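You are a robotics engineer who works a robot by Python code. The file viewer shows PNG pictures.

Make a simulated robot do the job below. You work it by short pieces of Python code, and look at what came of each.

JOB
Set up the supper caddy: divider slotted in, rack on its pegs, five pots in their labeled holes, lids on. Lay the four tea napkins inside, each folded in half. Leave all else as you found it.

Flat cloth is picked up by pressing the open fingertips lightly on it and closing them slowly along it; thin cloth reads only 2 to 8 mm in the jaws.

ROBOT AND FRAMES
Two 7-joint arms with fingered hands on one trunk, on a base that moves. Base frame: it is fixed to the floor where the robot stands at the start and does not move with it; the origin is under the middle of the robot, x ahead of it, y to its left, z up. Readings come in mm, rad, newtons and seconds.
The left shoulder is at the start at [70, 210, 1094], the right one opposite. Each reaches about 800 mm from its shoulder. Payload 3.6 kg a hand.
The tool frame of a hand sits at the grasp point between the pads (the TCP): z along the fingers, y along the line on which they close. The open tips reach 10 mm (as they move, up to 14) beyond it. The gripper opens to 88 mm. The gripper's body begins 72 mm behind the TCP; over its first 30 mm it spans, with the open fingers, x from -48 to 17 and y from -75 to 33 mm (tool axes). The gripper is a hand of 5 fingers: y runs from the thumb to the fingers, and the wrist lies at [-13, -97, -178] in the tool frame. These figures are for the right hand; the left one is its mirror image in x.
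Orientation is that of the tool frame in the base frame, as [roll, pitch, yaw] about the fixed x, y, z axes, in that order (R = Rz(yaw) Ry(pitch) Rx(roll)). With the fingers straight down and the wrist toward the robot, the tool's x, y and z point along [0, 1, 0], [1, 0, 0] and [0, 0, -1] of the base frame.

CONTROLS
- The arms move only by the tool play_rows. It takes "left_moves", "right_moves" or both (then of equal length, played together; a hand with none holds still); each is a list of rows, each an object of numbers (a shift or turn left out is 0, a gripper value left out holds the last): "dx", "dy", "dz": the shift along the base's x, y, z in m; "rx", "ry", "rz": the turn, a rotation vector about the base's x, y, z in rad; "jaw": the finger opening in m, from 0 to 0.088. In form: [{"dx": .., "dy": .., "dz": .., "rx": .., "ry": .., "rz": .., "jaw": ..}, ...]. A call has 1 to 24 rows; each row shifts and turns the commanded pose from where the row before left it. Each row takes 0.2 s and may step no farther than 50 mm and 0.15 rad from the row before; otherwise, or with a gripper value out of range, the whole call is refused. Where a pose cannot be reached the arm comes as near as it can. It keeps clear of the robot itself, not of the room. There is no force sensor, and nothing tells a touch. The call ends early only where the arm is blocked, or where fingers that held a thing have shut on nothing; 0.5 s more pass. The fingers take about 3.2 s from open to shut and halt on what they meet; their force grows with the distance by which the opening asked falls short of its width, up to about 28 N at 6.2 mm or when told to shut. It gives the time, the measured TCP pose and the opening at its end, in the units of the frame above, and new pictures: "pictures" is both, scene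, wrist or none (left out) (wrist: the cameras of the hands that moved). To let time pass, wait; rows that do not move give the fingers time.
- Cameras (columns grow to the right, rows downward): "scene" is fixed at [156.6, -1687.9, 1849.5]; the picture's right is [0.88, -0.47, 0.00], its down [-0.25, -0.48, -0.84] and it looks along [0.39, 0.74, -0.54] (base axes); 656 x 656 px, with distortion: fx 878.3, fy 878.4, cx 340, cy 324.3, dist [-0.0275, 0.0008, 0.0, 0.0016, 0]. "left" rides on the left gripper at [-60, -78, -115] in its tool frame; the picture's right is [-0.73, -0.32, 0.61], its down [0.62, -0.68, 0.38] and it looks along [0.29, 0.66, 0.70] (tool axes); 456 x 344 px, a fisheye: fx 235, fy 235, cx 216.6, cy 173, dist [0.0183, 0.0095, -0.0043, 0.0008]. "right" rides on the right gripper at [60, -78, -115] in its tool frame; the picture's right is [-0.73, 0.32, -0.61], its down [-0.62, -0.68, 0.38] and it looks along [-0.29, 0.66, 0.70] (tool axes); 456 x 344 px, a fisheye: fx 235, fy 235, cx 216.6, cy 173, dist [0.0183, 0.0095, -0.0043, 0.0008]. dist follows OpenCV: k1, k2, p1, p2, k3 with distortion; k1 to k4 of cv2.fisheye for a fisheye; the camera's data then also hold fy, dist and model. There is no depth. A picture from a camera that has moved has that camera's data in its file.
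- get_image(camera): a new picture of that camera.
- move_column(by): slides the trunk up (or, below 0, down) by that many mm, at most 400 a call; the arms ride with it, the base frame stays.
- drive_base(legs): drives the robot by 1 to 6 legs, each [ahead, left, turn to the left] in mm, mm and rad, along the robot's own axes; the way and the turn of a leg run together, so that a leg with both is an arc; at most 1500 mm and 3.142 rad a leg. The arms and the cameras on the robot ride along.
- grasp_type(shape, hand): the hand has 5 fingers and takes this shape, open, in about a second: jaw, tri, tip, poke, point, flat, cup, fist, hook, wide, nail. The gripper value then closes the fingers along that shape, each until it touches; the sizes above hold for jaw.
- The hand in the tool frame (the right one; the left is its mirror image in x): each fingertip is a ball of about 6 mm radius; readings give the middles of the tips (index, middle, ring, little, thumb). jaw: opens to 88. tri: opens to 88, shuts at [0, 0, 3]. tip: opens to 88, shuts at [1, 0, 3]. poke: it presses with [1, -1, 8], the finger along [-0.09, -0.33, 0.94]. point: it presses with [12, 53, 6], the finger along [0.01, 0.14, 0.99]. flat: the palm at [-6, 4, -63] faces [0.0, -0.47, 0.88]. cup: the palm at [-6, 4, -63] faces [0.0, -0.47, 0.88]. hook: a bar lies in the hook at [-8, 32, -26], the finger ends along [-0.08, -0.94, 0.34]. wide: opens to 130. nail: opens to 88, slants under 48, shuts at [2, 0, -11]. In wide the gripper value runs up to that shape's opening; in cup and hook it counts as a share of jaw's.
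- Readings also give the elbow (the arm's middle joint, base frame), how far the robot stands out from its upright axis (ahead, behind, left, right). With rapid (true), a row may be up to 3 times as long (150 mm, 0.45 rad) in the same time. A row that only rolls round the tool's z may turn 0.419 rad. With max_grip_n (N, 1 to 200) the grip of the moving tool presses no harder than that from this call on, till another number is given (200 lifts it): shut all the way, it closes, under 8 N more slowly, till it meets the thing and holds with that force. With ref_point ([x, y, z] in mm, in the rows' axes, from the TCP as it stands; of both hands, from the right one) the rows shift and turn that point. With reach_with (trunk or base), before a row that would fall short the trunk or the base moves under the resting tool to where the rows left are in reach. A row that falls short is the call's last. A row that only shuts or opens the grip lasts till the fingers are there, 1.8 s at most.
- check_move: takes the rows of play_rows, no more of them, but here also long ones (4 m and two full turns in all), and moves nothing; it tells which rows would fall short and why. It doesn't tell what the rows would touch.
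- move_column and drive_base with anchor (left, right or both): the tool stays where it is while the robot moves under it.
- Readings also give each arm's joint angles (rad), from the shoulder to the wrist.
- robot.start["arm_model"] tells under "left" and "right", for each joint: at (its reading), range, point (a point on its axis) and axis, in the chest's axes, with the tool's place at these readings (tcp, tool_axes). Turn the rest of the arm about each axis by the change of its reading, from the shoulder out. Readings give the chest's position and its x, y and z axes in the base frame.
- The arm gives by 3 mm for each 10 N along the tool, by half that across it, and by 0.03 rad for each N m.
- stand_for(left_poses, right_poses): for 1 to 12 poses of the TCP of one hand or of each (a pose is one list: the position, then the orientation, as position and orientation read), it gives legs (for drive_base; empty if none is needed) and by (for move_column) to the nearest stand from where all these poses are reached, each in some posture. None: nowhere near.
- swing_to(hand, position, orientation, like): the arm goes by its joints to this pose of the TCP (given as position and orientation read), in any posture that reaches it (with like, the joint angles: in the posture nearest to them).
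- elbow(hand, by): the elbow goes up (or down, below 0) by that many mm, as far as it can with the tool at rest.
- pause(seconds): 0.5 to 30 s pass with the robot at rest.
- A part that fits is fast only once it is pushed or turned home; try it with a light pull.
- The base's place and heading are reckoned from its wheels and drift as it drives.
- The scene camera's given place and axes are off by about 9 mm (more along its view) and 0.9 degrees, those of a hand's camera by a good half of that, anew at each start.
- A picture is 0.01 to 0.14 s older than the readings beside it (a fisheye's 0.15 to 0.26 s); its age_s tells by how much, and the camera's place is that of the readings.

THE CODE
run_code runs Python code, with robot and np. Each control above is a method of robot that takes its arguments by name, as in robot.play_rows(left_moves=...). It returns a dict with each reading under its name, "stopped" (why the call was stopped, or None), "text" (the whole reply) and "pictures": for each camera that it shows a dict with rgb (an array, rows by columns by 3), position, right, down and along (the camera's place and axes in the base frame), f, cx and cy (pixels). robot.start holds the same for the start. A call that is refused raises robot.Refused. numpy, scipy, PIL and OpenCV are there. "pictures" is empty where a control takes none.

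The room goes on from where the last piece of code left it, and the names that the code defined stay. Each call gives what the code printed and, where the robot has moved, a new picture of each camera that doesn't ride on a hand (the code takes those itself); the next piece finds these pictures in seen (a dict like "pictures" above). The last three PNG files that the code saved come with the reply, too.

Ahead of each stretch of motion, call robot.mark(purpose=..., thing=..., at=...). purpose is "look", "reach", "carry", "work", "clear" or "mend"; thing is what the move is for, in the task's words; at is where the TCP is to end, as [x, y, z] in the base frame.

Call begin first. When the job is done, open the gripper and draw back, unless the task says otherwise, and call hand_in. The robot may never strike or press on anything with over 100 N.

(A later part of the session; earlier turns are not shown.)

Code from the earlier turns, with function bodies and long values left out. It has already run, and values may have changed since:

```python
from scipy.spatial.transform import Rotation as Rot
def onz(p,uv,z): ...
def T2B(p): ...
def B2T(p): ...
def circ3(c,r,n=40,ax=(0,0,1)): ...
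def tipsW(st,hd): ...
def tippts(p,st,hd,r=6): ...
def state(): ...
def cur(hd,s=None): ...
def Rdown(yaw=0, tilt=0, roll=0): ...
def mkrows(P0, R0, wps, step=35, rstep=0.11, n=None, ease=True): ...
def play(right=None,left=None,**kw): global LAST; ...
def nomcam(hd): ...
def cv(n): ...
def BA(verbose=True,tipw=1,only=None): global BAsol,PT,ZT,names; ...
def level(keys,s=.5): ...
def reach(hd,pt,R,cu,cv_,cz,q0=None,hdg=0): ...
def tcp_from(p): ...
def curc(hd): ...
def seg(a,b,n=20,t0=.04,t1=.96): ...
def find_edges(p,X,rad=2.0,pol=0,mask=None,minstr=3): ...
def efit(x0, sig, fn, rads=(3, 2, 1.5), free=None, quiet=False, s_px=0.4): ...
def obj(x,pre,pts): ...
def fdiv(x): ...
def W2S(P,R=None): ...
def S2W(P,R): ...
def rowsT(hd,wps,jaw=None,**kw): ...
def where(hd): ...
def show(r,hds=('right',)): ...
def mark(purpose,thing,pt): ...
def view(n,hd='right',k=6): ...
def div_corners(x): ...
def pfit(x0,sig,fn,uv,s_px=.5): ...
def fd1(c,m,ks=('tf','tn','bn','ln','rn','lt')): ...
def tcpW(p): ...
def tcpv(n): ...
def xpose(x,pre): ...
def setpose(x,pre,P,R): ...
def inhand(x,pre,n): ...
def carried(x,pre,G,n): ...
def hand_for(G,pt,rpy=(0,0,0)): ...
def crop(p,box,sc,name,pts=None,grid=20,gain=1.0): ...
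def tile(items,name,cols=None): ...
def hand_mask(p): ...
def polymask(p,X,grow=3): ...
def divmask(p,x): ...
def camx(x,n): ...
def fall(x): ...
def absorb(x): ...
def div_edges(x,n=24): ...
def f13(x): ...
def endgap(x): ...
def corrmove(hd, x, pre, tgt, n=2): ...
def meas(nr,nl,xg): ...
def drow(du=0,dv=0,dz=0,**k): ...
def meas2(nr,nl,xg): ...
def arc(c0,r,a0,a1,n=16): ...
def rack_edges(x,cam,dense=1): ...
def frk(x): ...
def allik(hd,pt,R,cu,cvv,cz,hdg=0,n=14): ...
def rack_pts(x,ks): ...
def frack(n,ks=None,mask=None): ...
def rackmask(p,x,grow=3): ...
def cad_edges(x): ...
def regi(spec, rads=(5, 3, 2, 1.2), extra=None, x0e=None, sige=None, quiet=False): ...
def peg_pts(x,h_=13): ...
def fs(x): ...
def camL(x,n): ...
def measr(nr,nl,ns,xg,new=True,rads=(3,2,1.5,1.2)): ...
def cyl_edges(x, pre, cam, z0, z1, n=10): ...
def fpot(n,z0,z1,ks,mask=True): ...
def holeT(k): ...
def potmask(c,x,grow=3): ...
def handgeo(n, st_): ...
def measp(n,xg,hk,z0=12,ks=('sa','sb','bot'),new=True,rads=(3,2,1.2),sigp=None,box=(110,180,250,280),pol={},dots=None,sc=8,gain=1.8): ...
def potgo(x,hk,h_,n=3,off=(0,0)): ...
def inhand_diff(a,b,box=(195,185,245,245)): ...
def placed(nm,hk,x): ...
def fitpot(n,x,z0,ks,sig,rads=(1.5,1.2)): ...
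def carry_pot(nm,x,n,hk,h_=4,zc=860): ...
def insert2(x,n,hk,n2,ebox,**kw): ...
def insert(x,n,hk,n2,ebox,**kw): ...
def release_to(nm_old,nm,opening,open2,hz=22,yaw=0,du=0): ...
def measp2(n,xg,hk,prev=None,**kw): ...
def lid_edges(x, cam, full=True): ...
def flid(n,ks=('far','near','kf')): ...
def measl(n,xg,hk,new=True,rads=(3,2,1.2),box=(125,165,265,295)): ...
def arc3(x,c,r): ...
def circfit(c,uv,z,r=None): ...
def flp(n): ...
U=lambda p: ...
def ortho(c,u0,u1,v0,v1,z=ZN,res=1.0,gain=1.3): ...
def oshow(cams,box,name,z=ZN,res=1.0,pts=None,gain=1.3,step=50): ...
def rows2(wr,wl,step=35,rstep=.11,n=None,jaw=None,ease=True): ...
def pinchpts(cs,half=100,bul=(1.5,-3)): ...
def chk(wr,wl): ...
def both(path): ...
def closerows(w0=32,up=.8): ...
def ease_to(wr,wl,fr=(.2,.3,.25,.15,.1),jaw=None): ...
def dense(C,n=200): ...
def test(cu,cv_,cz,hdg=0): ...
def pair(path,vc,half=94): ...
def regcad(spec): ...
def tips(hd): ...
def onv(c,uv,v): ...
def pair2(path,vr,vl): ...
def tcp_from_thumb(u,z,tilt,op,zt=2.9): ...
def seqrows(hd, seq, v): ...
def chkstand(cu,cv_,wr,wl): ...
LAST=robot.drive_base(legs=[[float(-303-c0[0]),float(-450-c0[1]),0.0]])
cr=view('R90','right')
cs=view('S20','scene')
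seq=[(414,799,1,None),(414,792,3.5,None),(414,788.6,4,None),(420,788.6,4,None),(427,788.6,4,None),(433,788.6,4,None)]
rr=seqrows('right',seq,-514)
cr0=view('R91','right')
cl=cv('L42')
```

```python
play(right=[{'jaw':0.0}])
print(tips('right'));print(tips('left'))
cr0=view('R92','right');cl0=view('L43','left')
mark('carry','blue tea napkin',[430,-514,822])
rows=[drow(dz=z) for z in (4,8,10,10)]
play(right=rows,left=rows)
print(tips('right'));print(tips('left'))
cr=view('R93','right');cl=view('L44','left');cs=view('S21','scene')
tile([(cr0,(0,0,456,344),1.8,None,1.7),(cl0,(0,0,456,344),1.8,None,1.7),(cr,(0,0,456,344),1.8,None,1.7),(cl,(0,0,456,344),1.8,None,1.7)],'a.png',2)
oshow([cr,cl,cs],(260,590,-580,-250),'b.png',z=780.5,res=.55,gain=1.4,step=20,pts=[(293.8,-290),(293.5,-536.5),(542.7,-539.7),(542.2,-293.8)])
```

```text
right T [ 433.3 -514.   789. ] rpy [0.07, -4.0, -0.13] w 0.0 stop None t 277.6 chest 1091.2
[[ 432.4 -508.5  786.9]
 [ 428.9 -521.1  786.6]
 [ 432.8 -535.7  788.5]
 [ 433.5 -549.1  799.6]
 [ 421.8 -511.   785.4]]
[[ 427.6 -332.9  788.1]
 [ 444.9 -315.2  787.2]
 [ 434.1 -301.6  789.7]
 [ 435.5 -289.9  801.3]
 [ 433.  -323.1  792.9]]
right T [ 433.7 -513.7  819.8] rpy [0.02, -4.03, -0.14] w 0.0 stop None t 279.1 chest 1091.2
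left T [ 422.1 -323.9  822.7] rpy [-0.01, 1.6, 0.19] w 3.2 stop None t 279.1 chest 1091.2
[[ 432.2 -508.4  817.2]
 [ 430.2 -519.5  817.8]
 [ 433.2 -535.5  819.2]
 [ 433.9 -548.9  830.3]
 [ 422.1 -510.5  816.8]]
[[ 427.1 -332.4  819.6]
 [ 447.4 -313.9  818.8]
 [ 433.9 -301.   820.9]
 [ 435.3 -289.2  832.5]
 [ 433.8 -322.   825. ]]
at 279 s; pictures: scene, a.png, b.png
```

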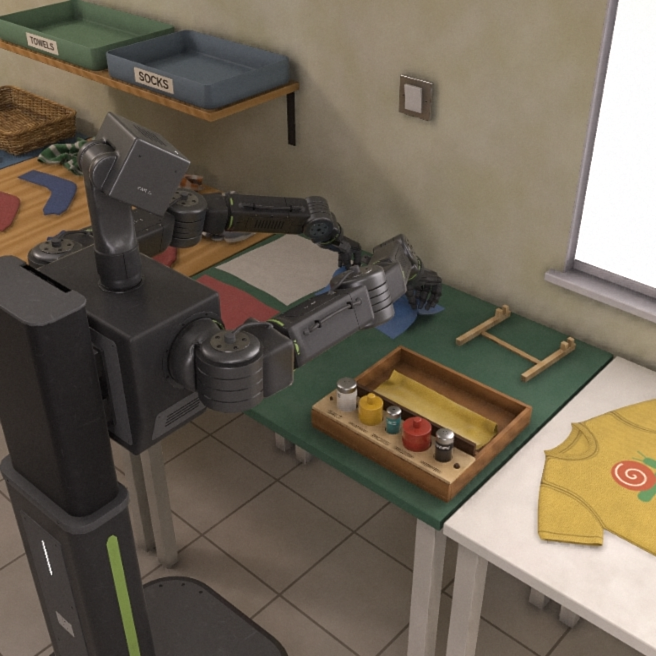

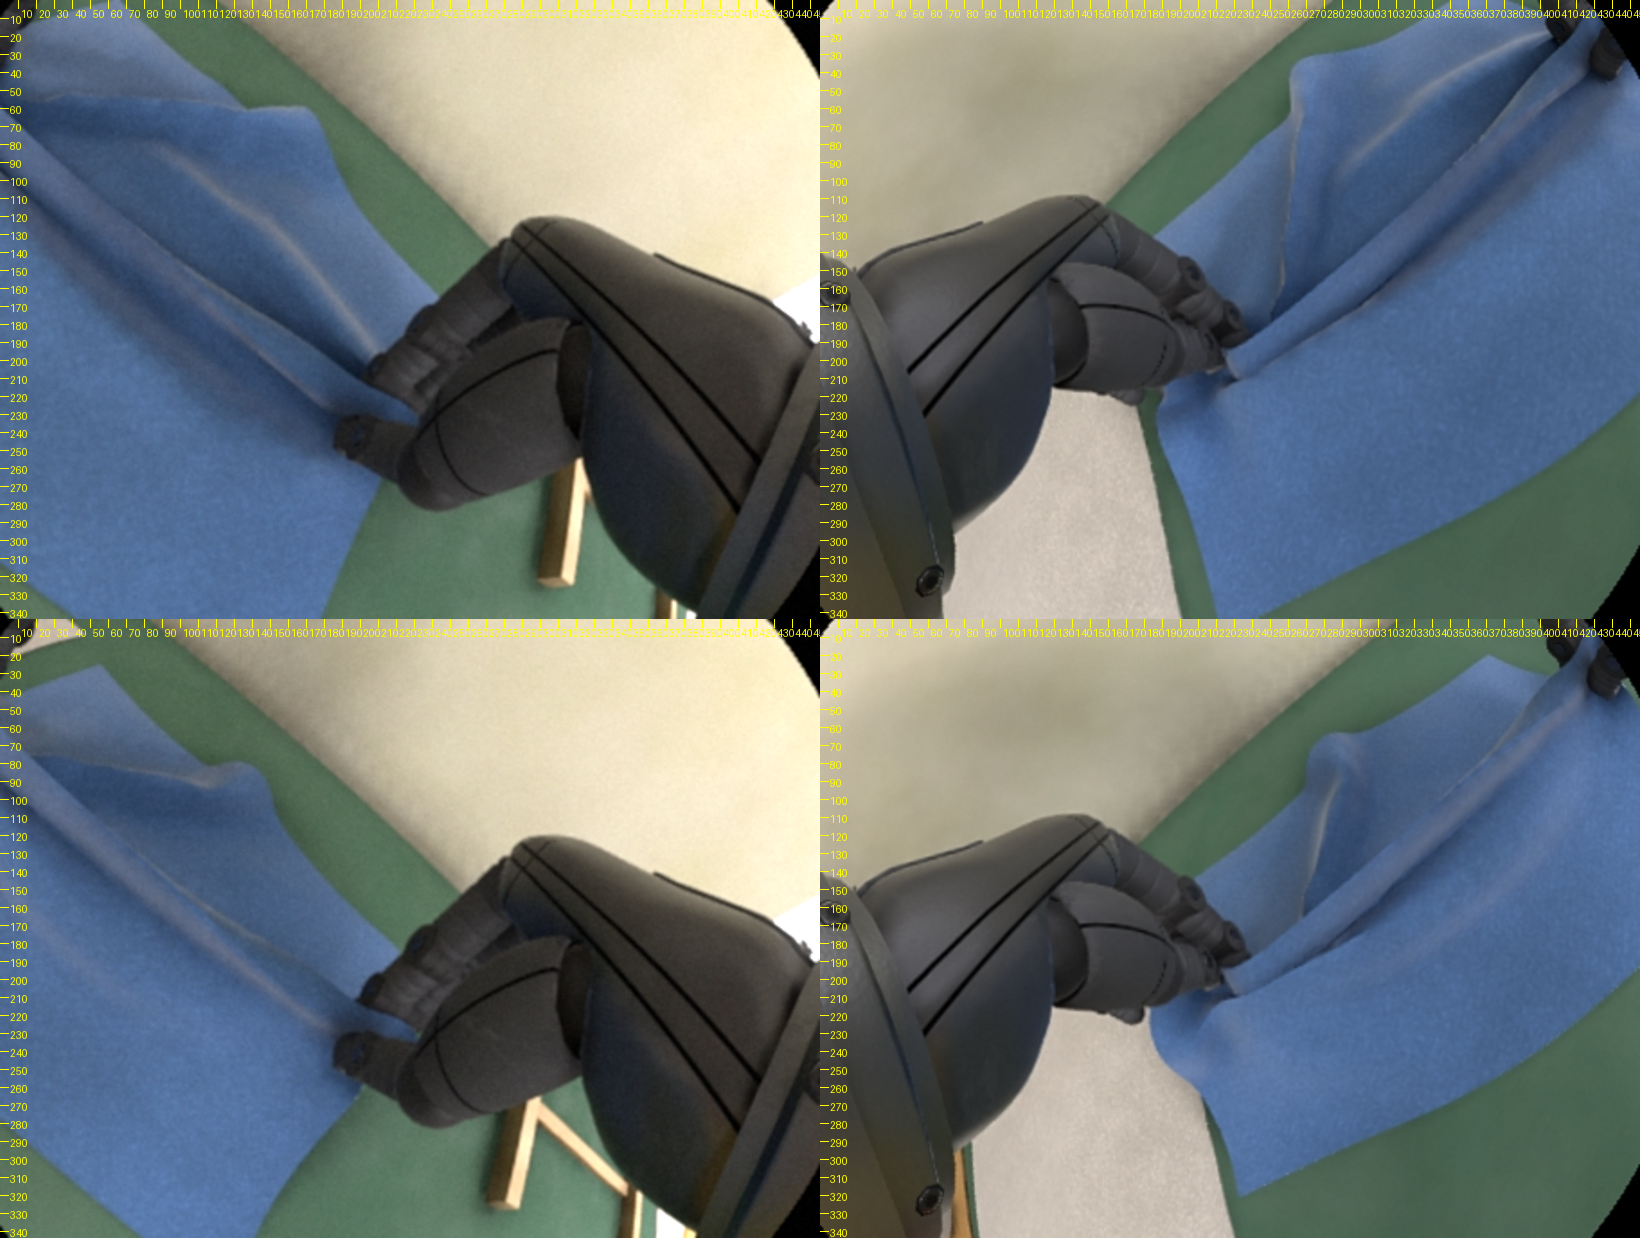

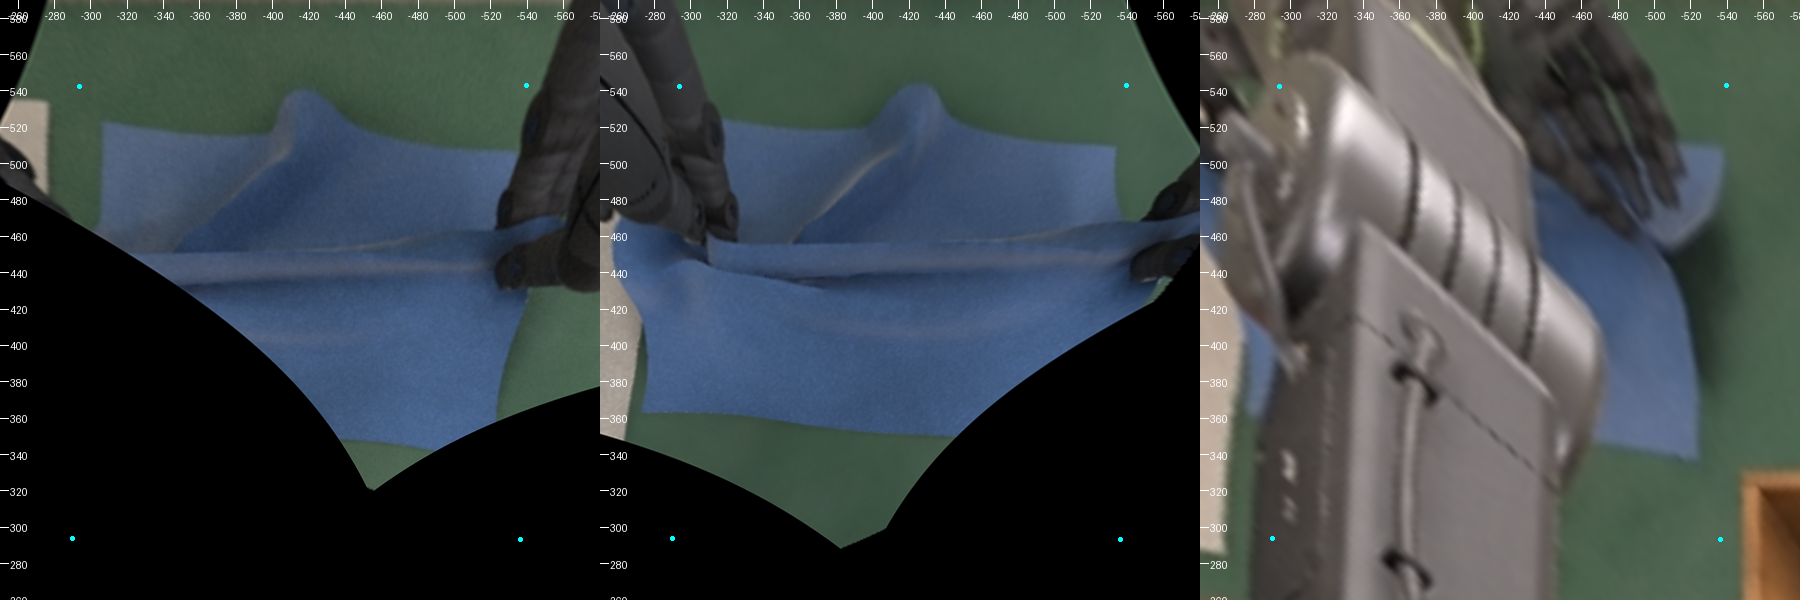

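```python
for nm,c,uv in [('near-left corner',cl,(233,320)),('far-left corner',cr,(55,25)),('far-right corner',cl,(371,20))]:
    print(nm,B2T(onz(c,uv,780.5)).round(1))
mark('mend','blue tea napkin',[398,-324,797])
A,B=rows2([([415,-514,797],Rdown(0,3))],[([396,-323,797],Rdown(0,1))],n=5)
play(right=A,left=B)
print(tips('right'));print(tips('left'))
cr=view('R94','right');cl=view('L45','left');cs=view('S22','scene')
tile([(cr,(0,0,456,344),1.8,None,1.7),(cl,(0,0,456,344),1.8,None,1.7)],'a.png',2)
oshow([cr,cl,cs],(260,590,-580,-250),'b.png',z=780.5,res=.55,gain=1.4,step=20)
```

```text
near-left corner [ 363.9 -273.1  780.5]
far-left corner [ 522.5 -306.8  780.5]
far-right corner [ 508.8 -532.4  780.5]
right T [ 414.4 -513.8  797.6] rpy [0.11, -3.34, 0.32] w 0.0 stop None t 281.0 chest 1091.2
left T [ 395.4 -324.   797.1] rpy [-0.18, -1.24, -0.02] w 3.2 stop None t 281.0 chest 1091.2
[[ 412.8 -508.4  795.2]
 [ 410.9 -519.5  795.7]
 [ 414.1 -535.5  797.1]
 [ 415.  -548.9  808.1]
 [ 402.7 -510.7  794.9]]
[[ 400.7 -332.6  794.7]
 [ 421.1 -314.3  794.8]
 [ 407.5 -301.2  796.2]
 [ 408.4 -289.5  807.9]
 [ 407.1 -322.2  800.3]]
at 281 s; pictures: scene, a.png, b.png
```

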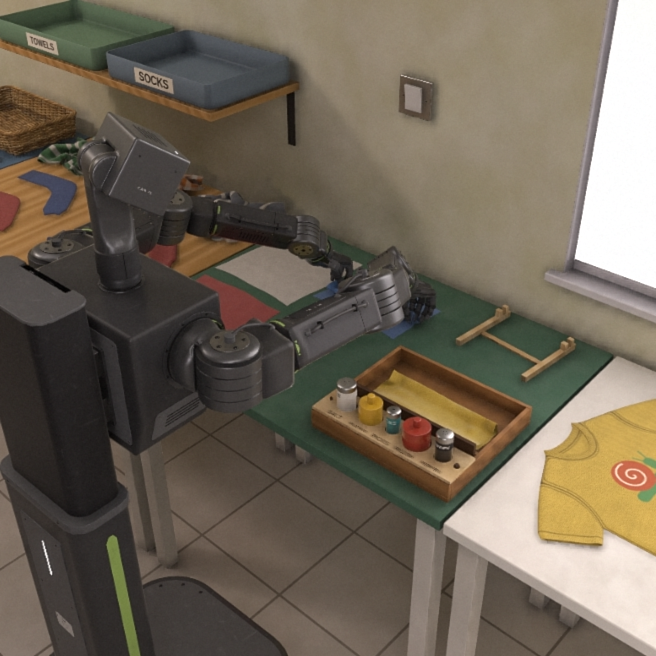

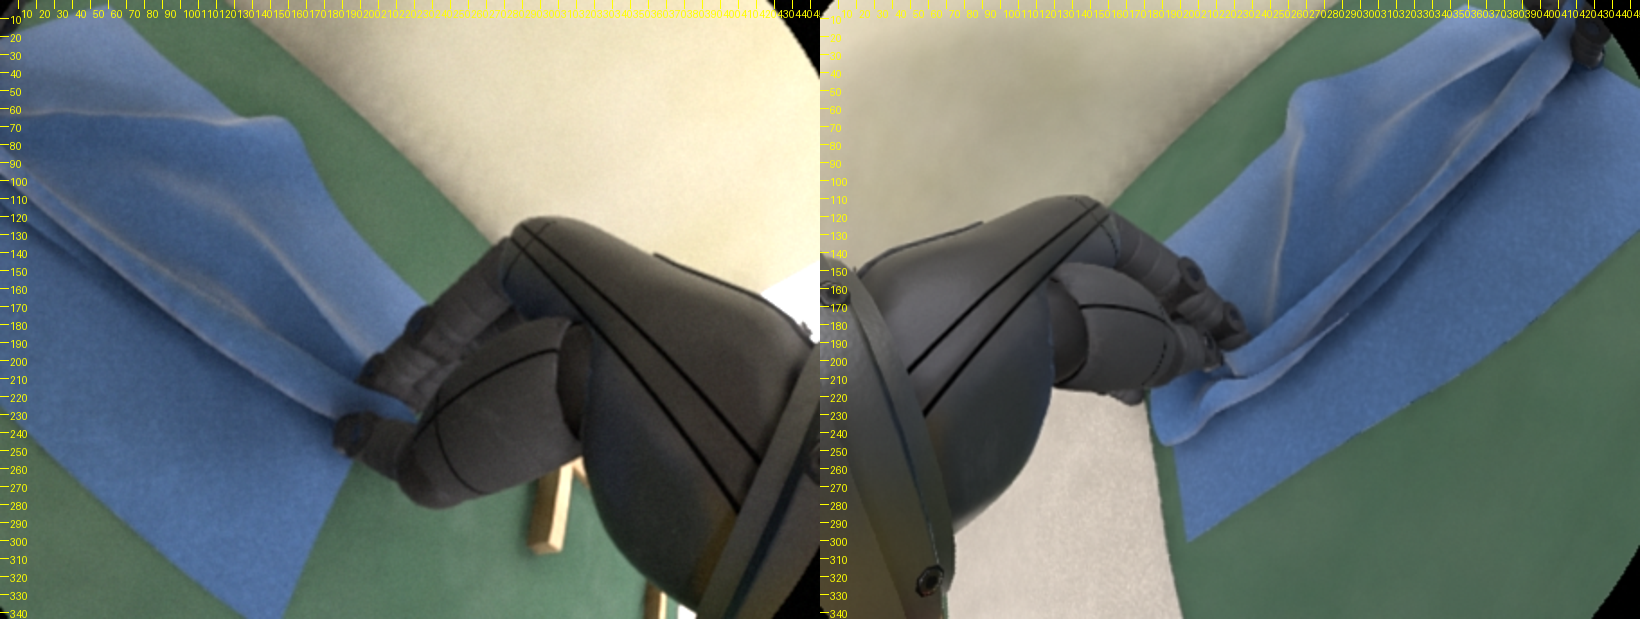

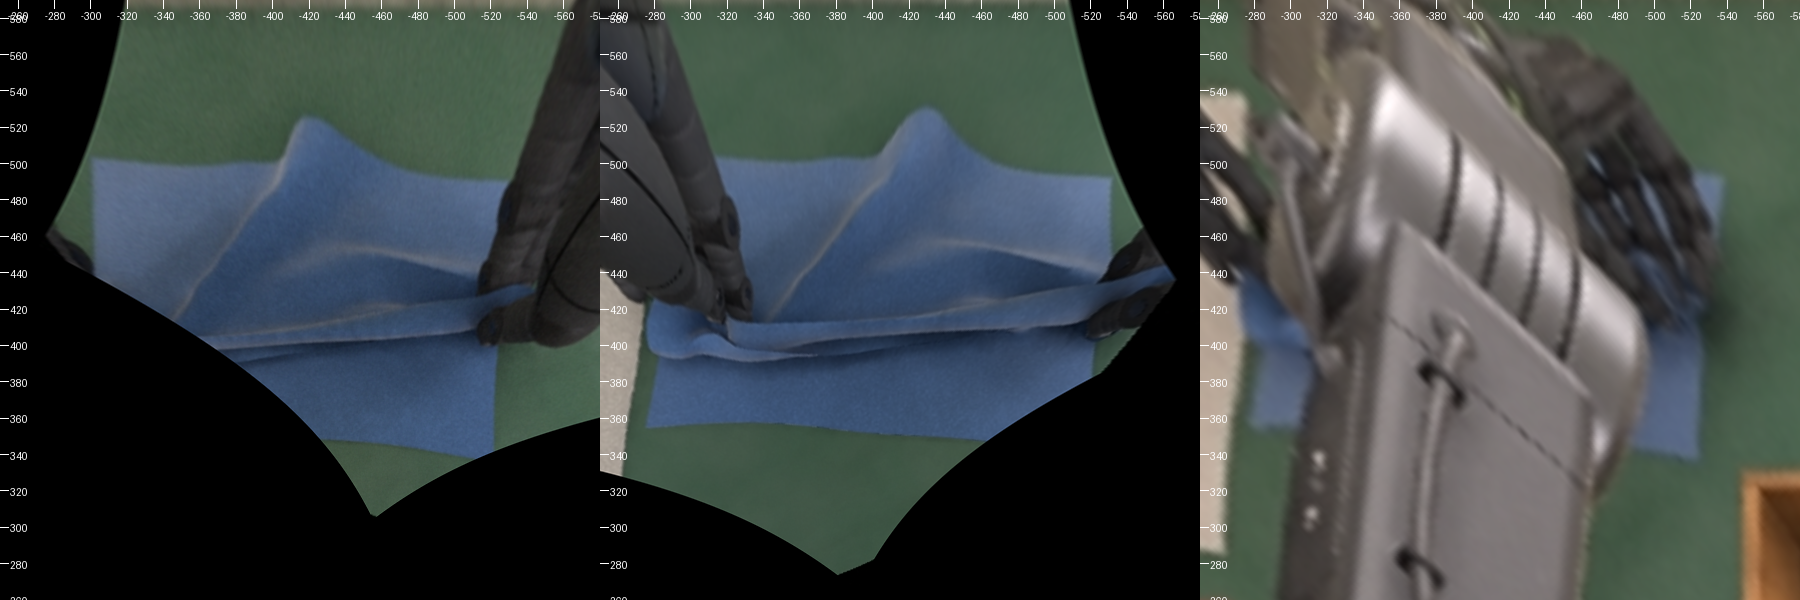

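```python
mark('mend','blue tea napkin',[300,-526,799])
def thumbpose(u,z,tilt,op):
    zt=float(np.interp(op,[0,50,70,88],[3.0,2.3,2.2,1.2]));y=-(6.5+op/2);t=np.radians(tilt)
    return u-(y*np.cos(t)+zt*np.sin(t)), z-(y*np.sin(t)-zt*np.cos(t))
ZT={'right':785.0,'left':786.8}
hold=[{'dx':0,'jaw':.088},{'dx':0},{'dx':0}]
ur,zr=thumbpose(355,805,16,88);ul,zl=thumbpose(368,805,16,88)
play(right=hold,left=hold)
A,B=rows2([([ur,-512,zr],Rdown(0,16))],[([ul,-324,zl],Rdown(0,16))],n=9)
play(right=A,left=B)
cr=view('R95','right');cl=view('L46','left')
print(tips('right'));print(tips('left'))
tile([(cr,(0,0,456,344),1.8,None,1.7),(cl,(0,0,456,344),1.8,None,1.7)],'a.png',2)
oshow([cr,cl],(260,590,-580,-250),'b.png',z=780.5,res=.55,gain=1.4,step=20)
```

```text
right T [ 414.4 -514.   797.5] rpy [0.08, -3.34, 0.34] w 87.7 stop None t 282.6 chest 1091.2
left T [ 395.2 -323.4  796.9] rpy [-0.16, -1.22, -0.03] w 86.4 stop None t 282.6 chest 1091.2
right T [ 403.3 -512.6  820.2] rpy [0.11, -15.91, -0.1] w 87.7 stop None t 284.9 chest 1090.6
left T [ 416.4 -324.6  820.1] rpy [-0.14, -15.94, 0.07] w 86.4 stop None t 284.9 chest 1090.6
[[ 451.3 -507.4  831.5]
 [ 453.2 -521.7  830.7]
 [ 452.5 -534.5  833.9]
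 [ 444.  -548.5  848.9]
 [ 356.3 -510.7  805.3]]
[[ 463.9 -331.   831.7]
 [ 464.7 -315.8  831. ]
 [ 462.6 -302.4  834.4]
 [ 454.4 -289.2  846.4]
 [ 367.5 -325.3  805.1]]
at 285 s; pictures: scene, a.png, b.png
```

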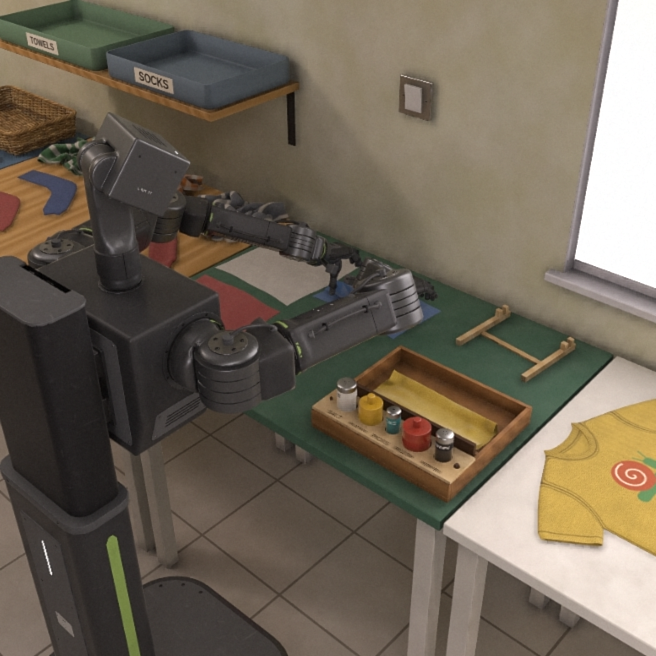

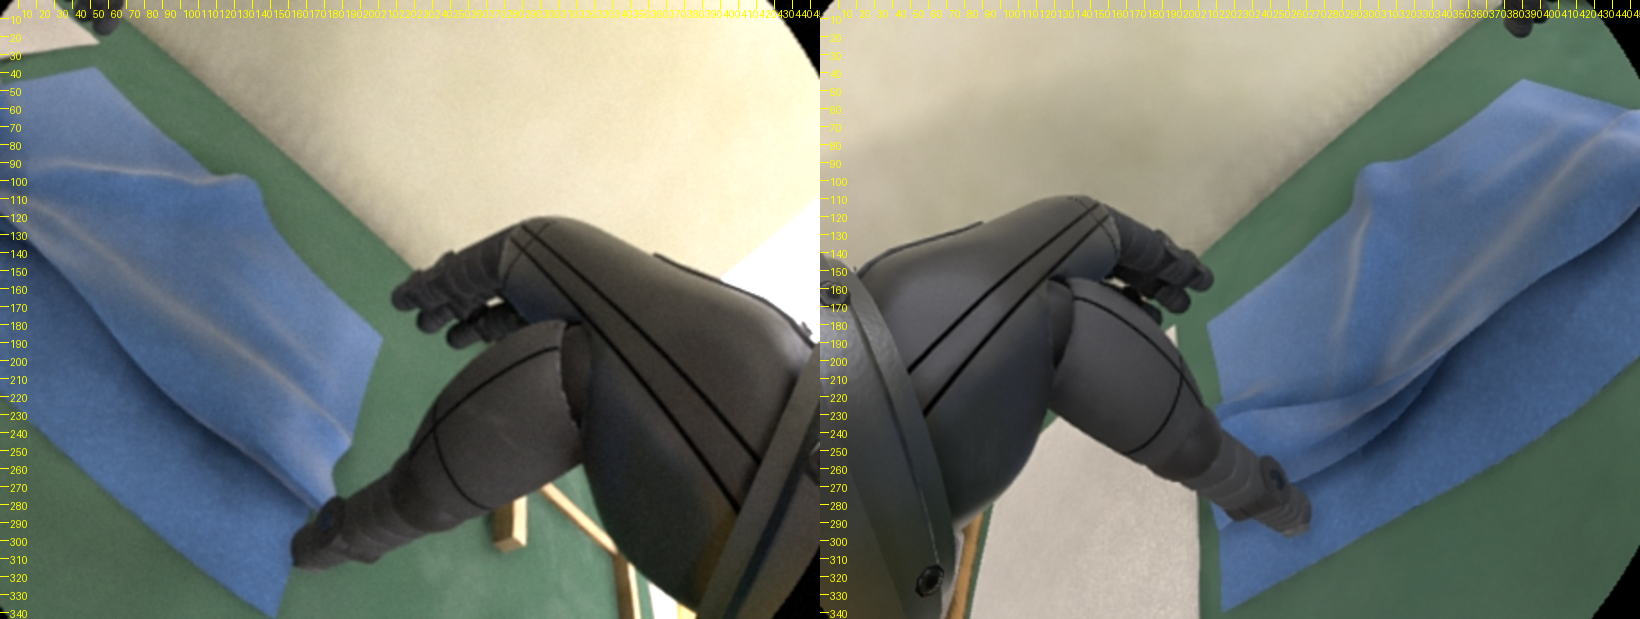

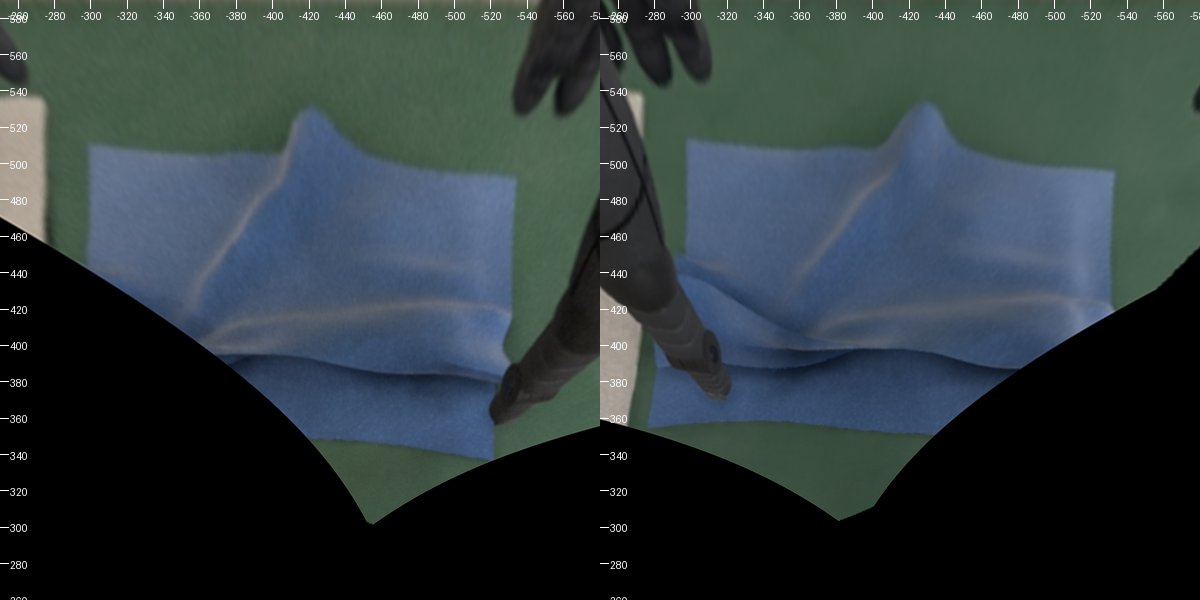

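```python
def thumbrows(hd,pts,tilt,op):
    P,R=curc(hd);rows=[]
    for k,(u,v,z) in enumerate(pts):
        t=tilt[k] if np.ndim(tilt) else tilt
        uu,zz=thumbpose(u,z,t,op)
        Q,S=W2S(T2B([uu,v,zz]),Rdown(0,t));d=(Q-P)/1000;rv=Rot.from_matrix(S@R.T).as_rotvec()
        rows.append(dict(zip(['dx','dy','dz','rx','ry','rz'],map(float,[*d,*rv]))));P,R=Q,S
    return rows
fr=np.array([.04,.13,.26,.41,.56,.71,.85,.95,1])
zr=ZT['right']-1.4;zl=ZT['left']-1.4
pr_=[(354,-508,795),(353,-506,787),(353,-506,zr)]+[(353-106*f,-506-11*f,zr) for f in fr]
pl_=[(368,-325,796),(368,-325,789),(368,-325,zl)]+[(368-122*f,-325-10*f,zl) for f in fr]
play(right=thumbrows('right',pr_,16,88),left=thumbrows('left',pl_,16,88))
cr=view('R96','right');cl=view('L47','left');cs=view('S23','scene')
print(tips('right'));print(tips('left'))
tile([(cr,(0,0,456,344),1.8,None,1.7),(cl,(0,0,456,344),1.8,None,1.7)],'a.png',2)
oshow([cr,cl],(200,530,-580,-250),'b.png',z=780.5,res=.55,gain=1.4,step=20)
```

```text
right T [ 294.6 -516.4  800.2] rpy [-0.08, -15.99, -0.03] w 85.8 stop None t 288.9 chest 1091.9
left T [ 294.7 -334.2  800.9] rpy [0.16, -15.96, -0.04] w 81.3 stop None t 288.9 chest 1091.9
[[ 342.5 -511.1  811.8]
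 [ 344.4 -525.4  811. ]
 [ 343.8 -538.2  814.3]
 [ 335.3 -552.1  829.4]
 [ 244.9 -516.1  786.3]]
[[ 342.  -340.8  812.5]
 [ 342.8 -325.6  811.8]
 [ 340.7 -312.2  815.3]
 [ 334.1 -298.6  829.2]
 [ 243.9 -334.9  786.1]]
at 290 s; pictures: scene, a.png, b.png
```

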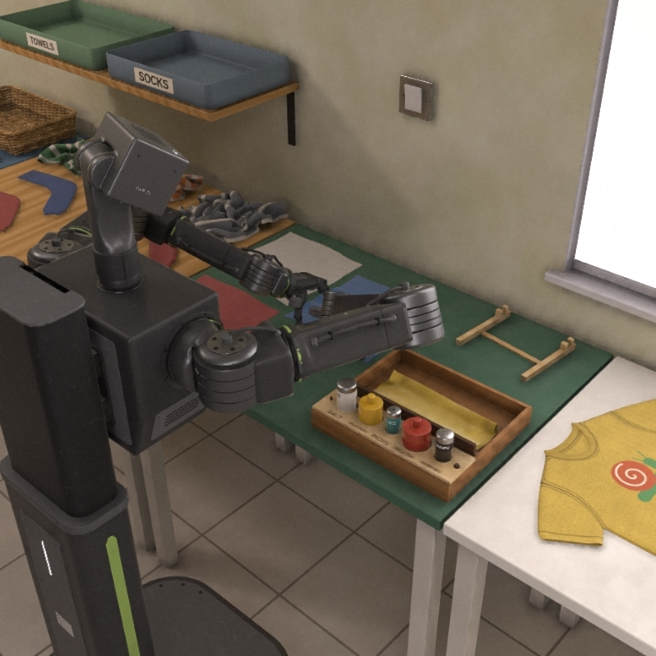

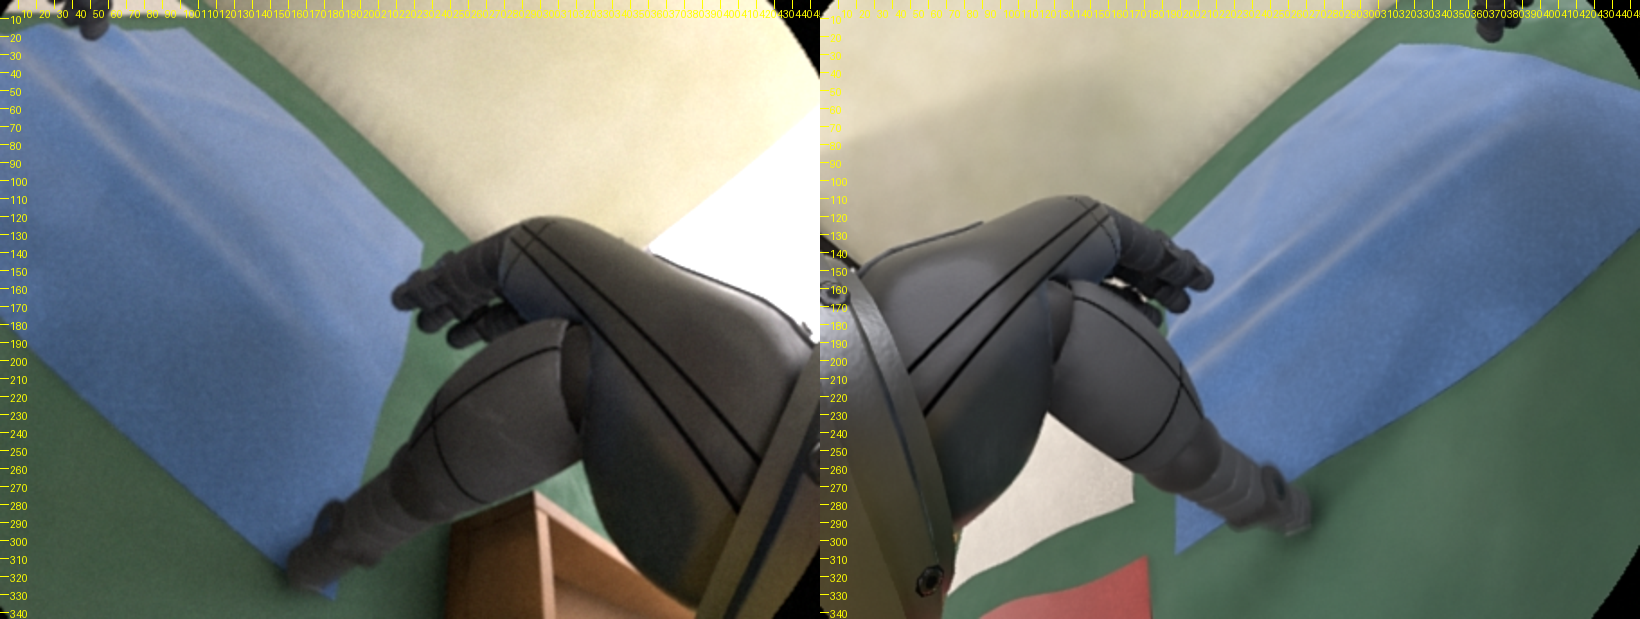

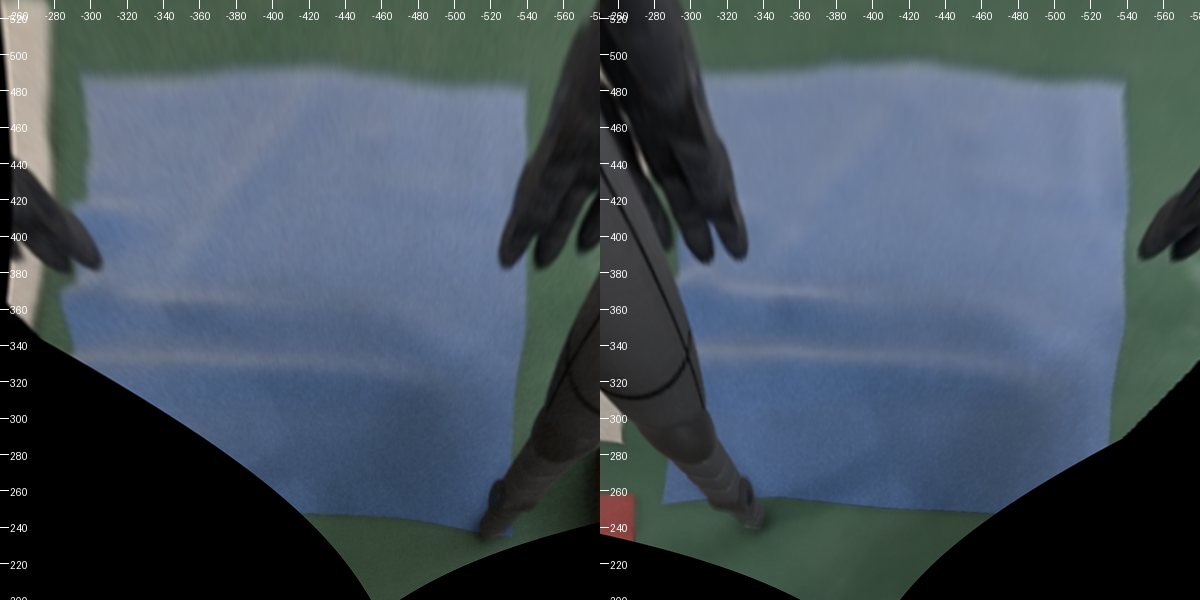

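```python
mark('reach','blue tea napkin',[388,-510,789])
def thumbrows(hd,pts,tilt,op,yaw=0):
    P,R=curc(hd);rows=[]
    for k,(u,v,z) in enumerate(pts):
        t=tilt[k] if np.ndim(tilt) else tilt;o=op[k] if np.ndim(op) else op
        uu,zz=thumbpose(u,z,t,o)
        Q,S=W2S(T2B([uu,v+(uu-u)*np.tan(np.radians(yaw)),zz]),Rdown(yaw,t));d=(Q-P)/1000;rv=Rot.from_matrix(S@R.T).as_rotvec()
        rows.append(dict(zip(['dx','dy','dz','rx','ry','rz'],map(float,[*d,*rv]))));P,R=Q,S
    return rows
tl=[16,14,11,8,5,4,4,4];op=[88,82,76,70,64,58,56,56]
def hop(u0,v0,u1,v1,zc):
    f=np.array([0,.15,.42,.7,.92,1,1,1]);z=[793,802,806,805,800,794,zc+2.5,zc]
    return [(u0+(u1-u0)*a,v0+(v1-v0)*a,b) for a,b in zip(f,z)]
A=thumbrows('right',hop(247,-516,322,-509,zr),tl,op,-2);B=thumbrows('left',hop(246,-334,336,-319,zl),tl,op,-2)
A[0]['jaw']=B[0]['jaw']=.056
play(right=A,left=B)
print(tips('right'));print(tips('left'))
fr=np.array([.15,.4,.65,.88,1])
play(right=thumbrows('right',[(322+31.5*f,-509-f,zr) for f in fr],4,56,-2),left=thumbrows('left',[(336+25.5*f,-319-f,zl) for f in fr],4,56,-2))
print(tips('right'));print(tips('left'))
cr=view('R97','right');cl=view('L48','left')
tile([(cr,(0,0,456,344),1.8,None,1.7),(cl,(0,0,456,344),1.8,None,1.7)],'a.png',2)
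oshow([cr,cl],(200,530,-580,-250),'b.png',z=780.5,res=.55,gain=1.4,step=20)
```

```text
right T [ 356.9 -509.6  790.8] rpy [0.06, -3.78, -2.01] w 55.7 stop None t 292.9 chest 1091.5
left T [ 370.5 -320.7  792.3] rpy [0.04, -3.99, -2.16] w 55.0 stop None t 292.9 chest 1091.5
[[ 391.6 -504.7  789.1]
 [ 390.1 -518.3  790. ]
 [ 390.5 -532.6  793.3]
 [ 391.  -546.3  803.5]
 [ 323.5 -506.9  786.4]]
[[ 403.3 -327.   791.2]
 [ 404.1 -313.6  790.8]
 [ 404.8 -298.6  795.1]
 [ 404.9 -286.8  804.9]
 [ 335.6 -319.7  786.6]]
right T [ 384.6 -510.6  789.8] rpy [0.1, -3.12, -2.01] w 58.9 stop None t 294.6 chest 1090.7
left T [ 396.8 -321.3  791.7] rpy [-0.01, -4.02, -2.13] w 49.3 stop None t 294.6 chest 1090.7
[[ 419.2 -505.6  787.7]
 [ 417.8 -519.2  788.6]
 [ 418.3 -533.5  791.8]
 [ 418.8 -547.2  801.9]
 [ 345.6 -509.   785.6]]
[[ 428.4 -328.2  791.3]
 [ 430.1 -314.3  790.4]
 [ 430.1 -299.7  794.1]
 [ 430.8 -287.9  804.6]
 [ 367.3 -320.8  787.5]]
at 295 s; pictures: scene, a.png, b.png
```

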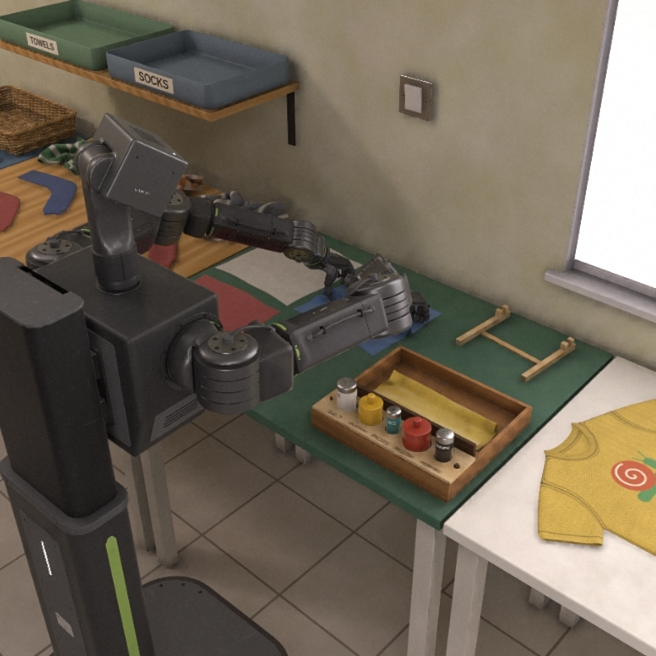

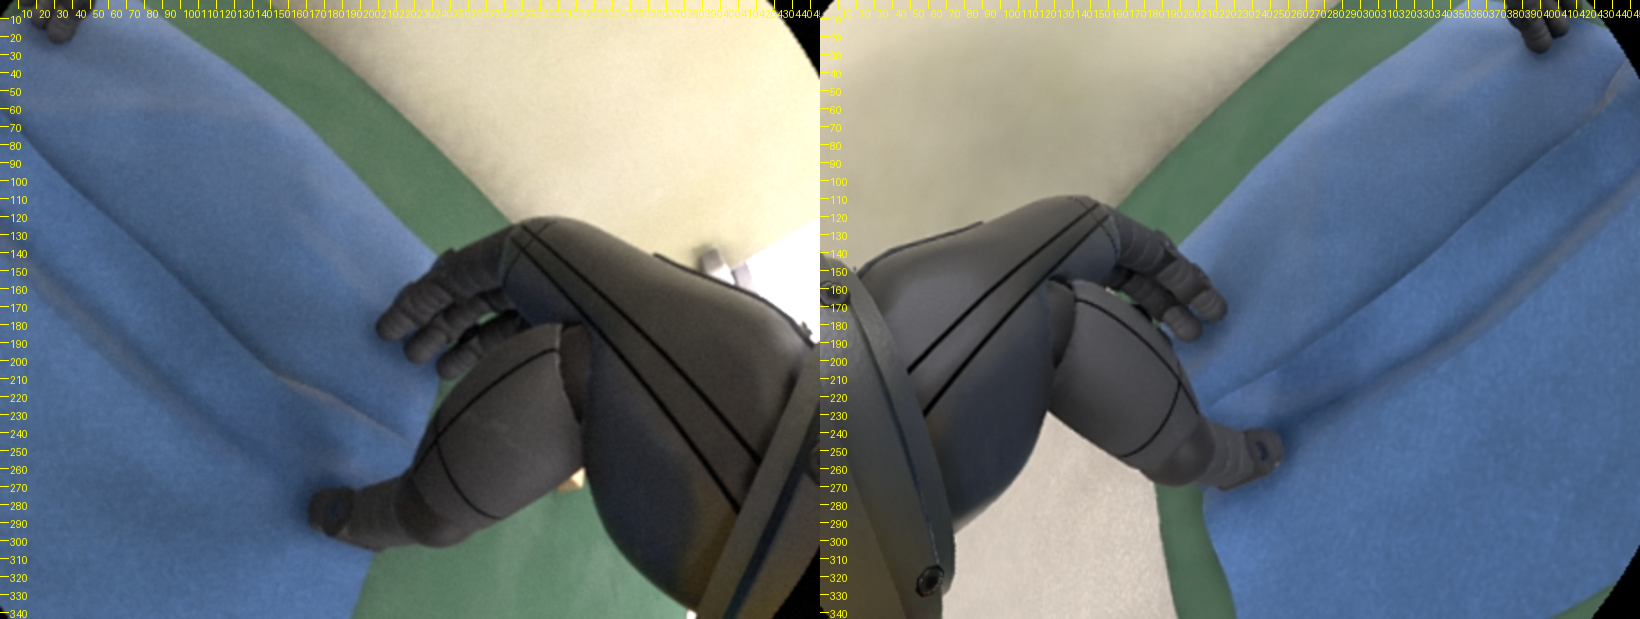

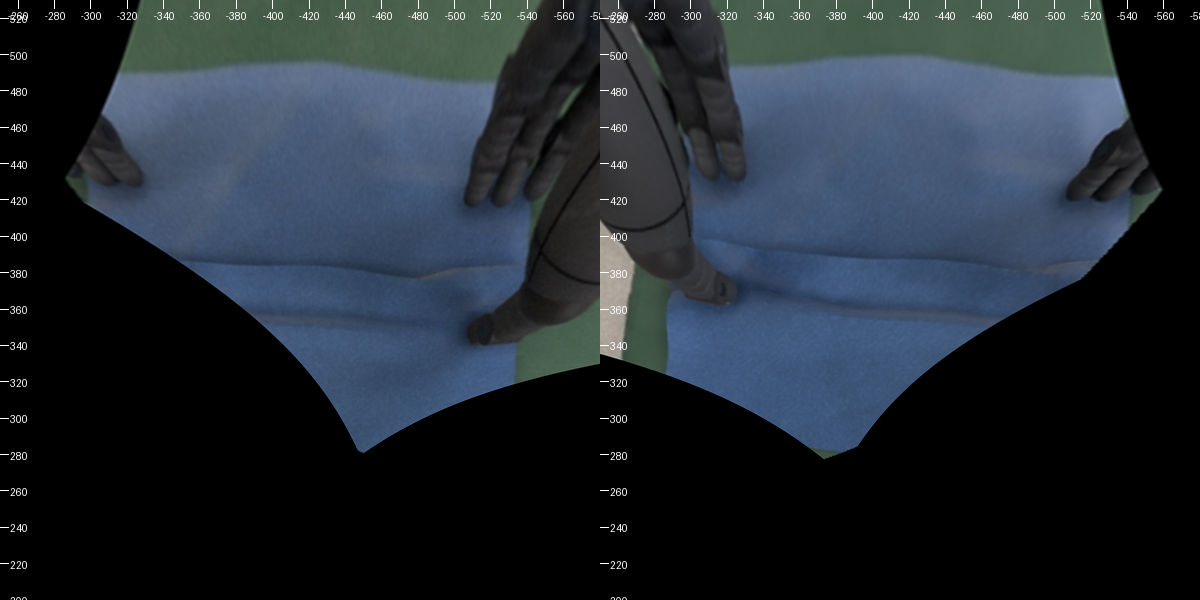

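```python
play(right=[drow(dz=.6,du=1),{'jaw':0.0}],left=[drow(dz=.4),{'jaw':0.0}])
print(tips('right'));print(tips('left'))
cr0=view('R98','right');cl0=view('L49','left')
tile([(cr0,(0,0,456,344),1.8,None,1.7),(cl0,(0,0,456,344),1.8,None,1.7)],'a.png',2)
oshow([cr0,cl0],(200,530,-580,-250),'b.png',z=780.5,res=.55,gain=1.4,step=20)
```

```text
right T [ 387.  -511.4  789.4] rpy [0.06, -4.12, -1.98] w 0.0 stop None t 298.7 chest 1090.6
left T [ 395.  -320.7  790.5] rpy [0.01, -4.08, -2.09] w 0.0 stop None t 298.7 chest 1090.6
[[ 383.1 -506.   788.7]
 [ 383.3 -518.8  787.8]
 [ 385.4 -533.3  788.5]
 [ 385.1 -546.1  799.4]
 [ 371.6 -509.1  785.6]]
[[ 388.1 -324.2  790. ]
 [ 386.7 -311.8  788.9]
 [ 392.5 -298.7  788.8]
 [ 394.7 -285.5  801.2]
 [ 378.  -321.8  786.6]]
at 299 s; pictures: scene, a.png, b.png
```

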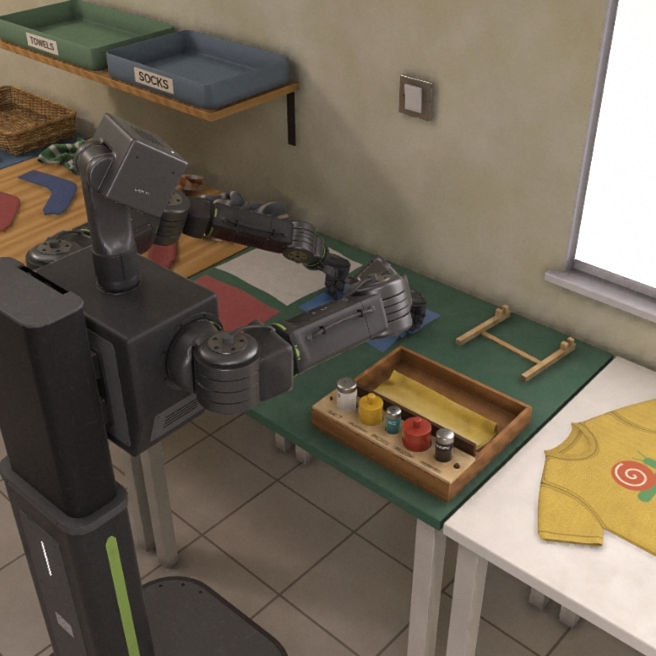

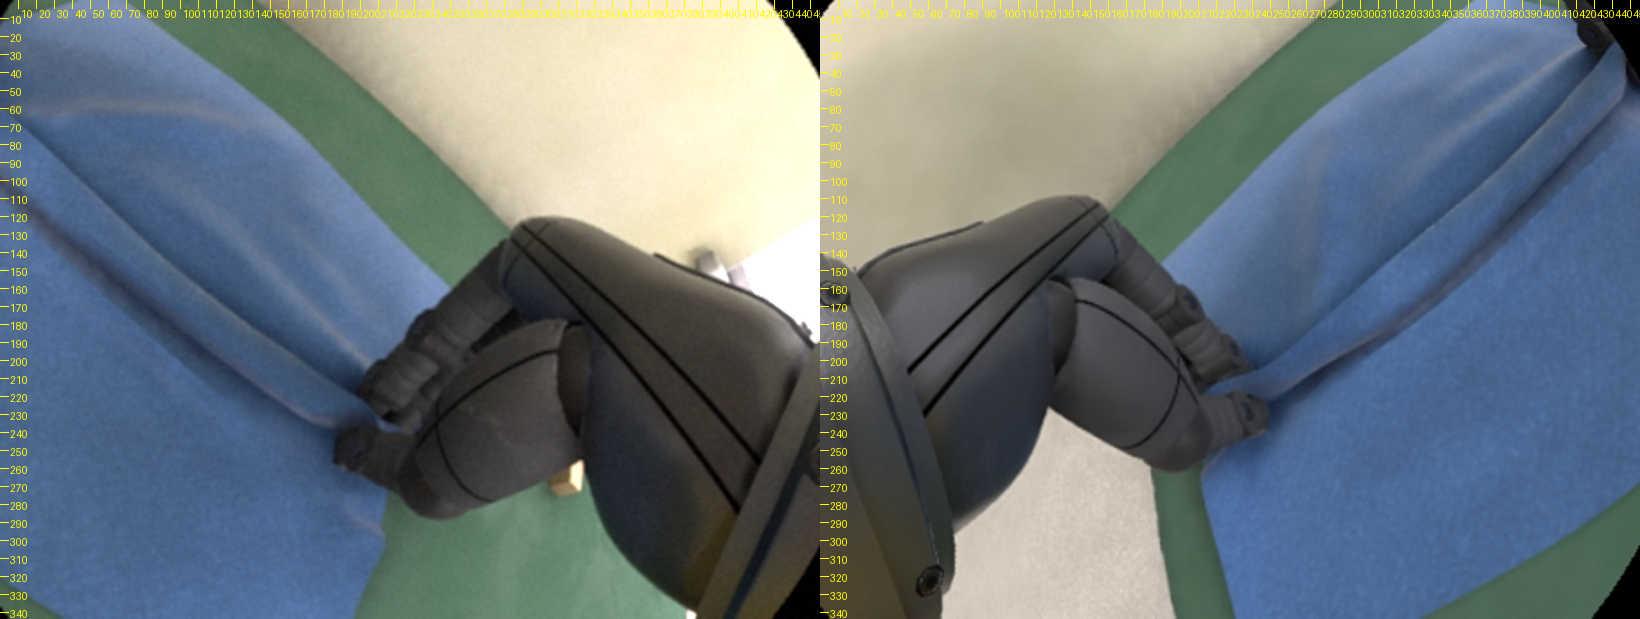

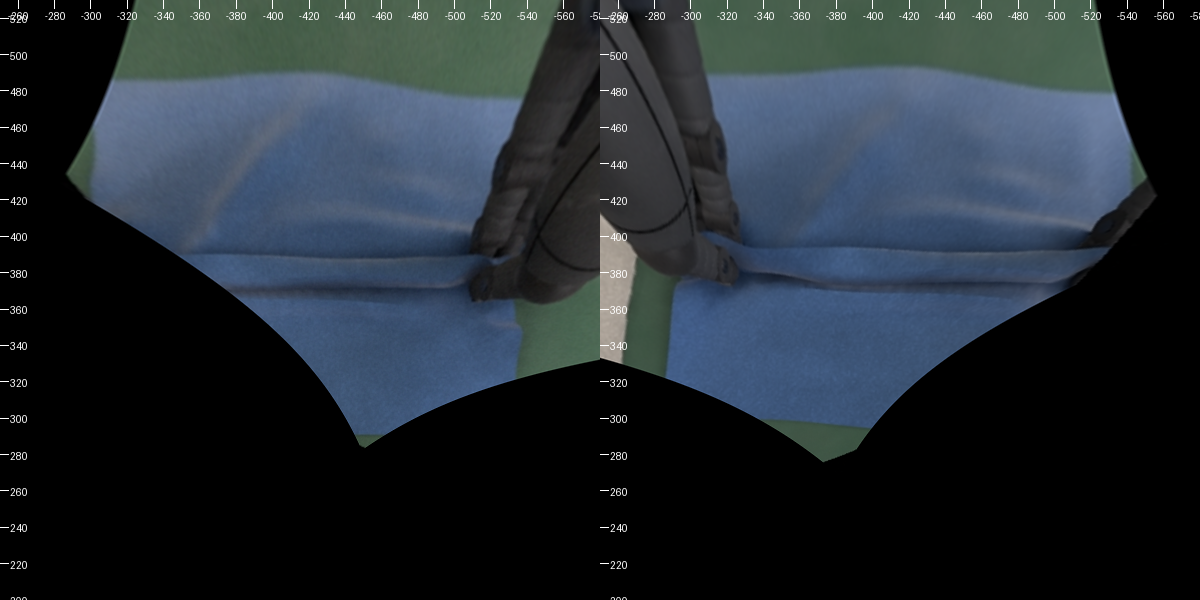

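```python
mark('carry','blue tea napkin',[241,-827.5,818])
wr=[([386,-511,815],Rdown(-2,3)),([378,-512,880],Rdown(-2,0)),([350,-535,945],Rdown(-1,-3))]
wl=[([394,-320.5,815],Rdown(-2,3)),([385,-321,880],Rdown(-2,0)),([353,-344,945],Rdown(-1,-3))]
A,B=rows2(wr,wl,step=20);print(len(A))
play(right=A,left=B)
cr=view('R99','right');cl=view('L50','left');cs=view('S24','scene')
print(tips('right'));print(tips('left'))
tile([(cr,(0,0,456,344),1.8,None,1.7),(cl,(0,0,456,344),1.8,None,1.7)],'a.png',2)
tile([(cs,(270,220,470,380),5,None,1.4)],'b.png',1)
```

```text
10
right T [ 351.7 -535.   940.4] rpy [-0.17, 2.81, -0.99] w 0.0 stop None t 301.3 chest 1091.1
left T [ 354.5 -343.6  941.6] rpy [0.08, 3.07, -0.56] w 0.0 stop None t 301.3 chest 1091.1
[[ 348.  -530.   939.1]
 [ 348.1 -542.4  938.7]
 [ 350.3 -556.9  939.7]
 [ 351.6 -569.7  950.6]
 [ 337.2 -533.7  939.1]]
[[ 349.4 -349.5  941. ]
 [ 347.3 -335.8  940.3]
 [ 351.2 -321.7  940.3]
 [ 354.6 -308.6  952.3]
 [ 339.7 -345.   940.1]]
at 302 s; pictures: scene, a.png, b.png
```

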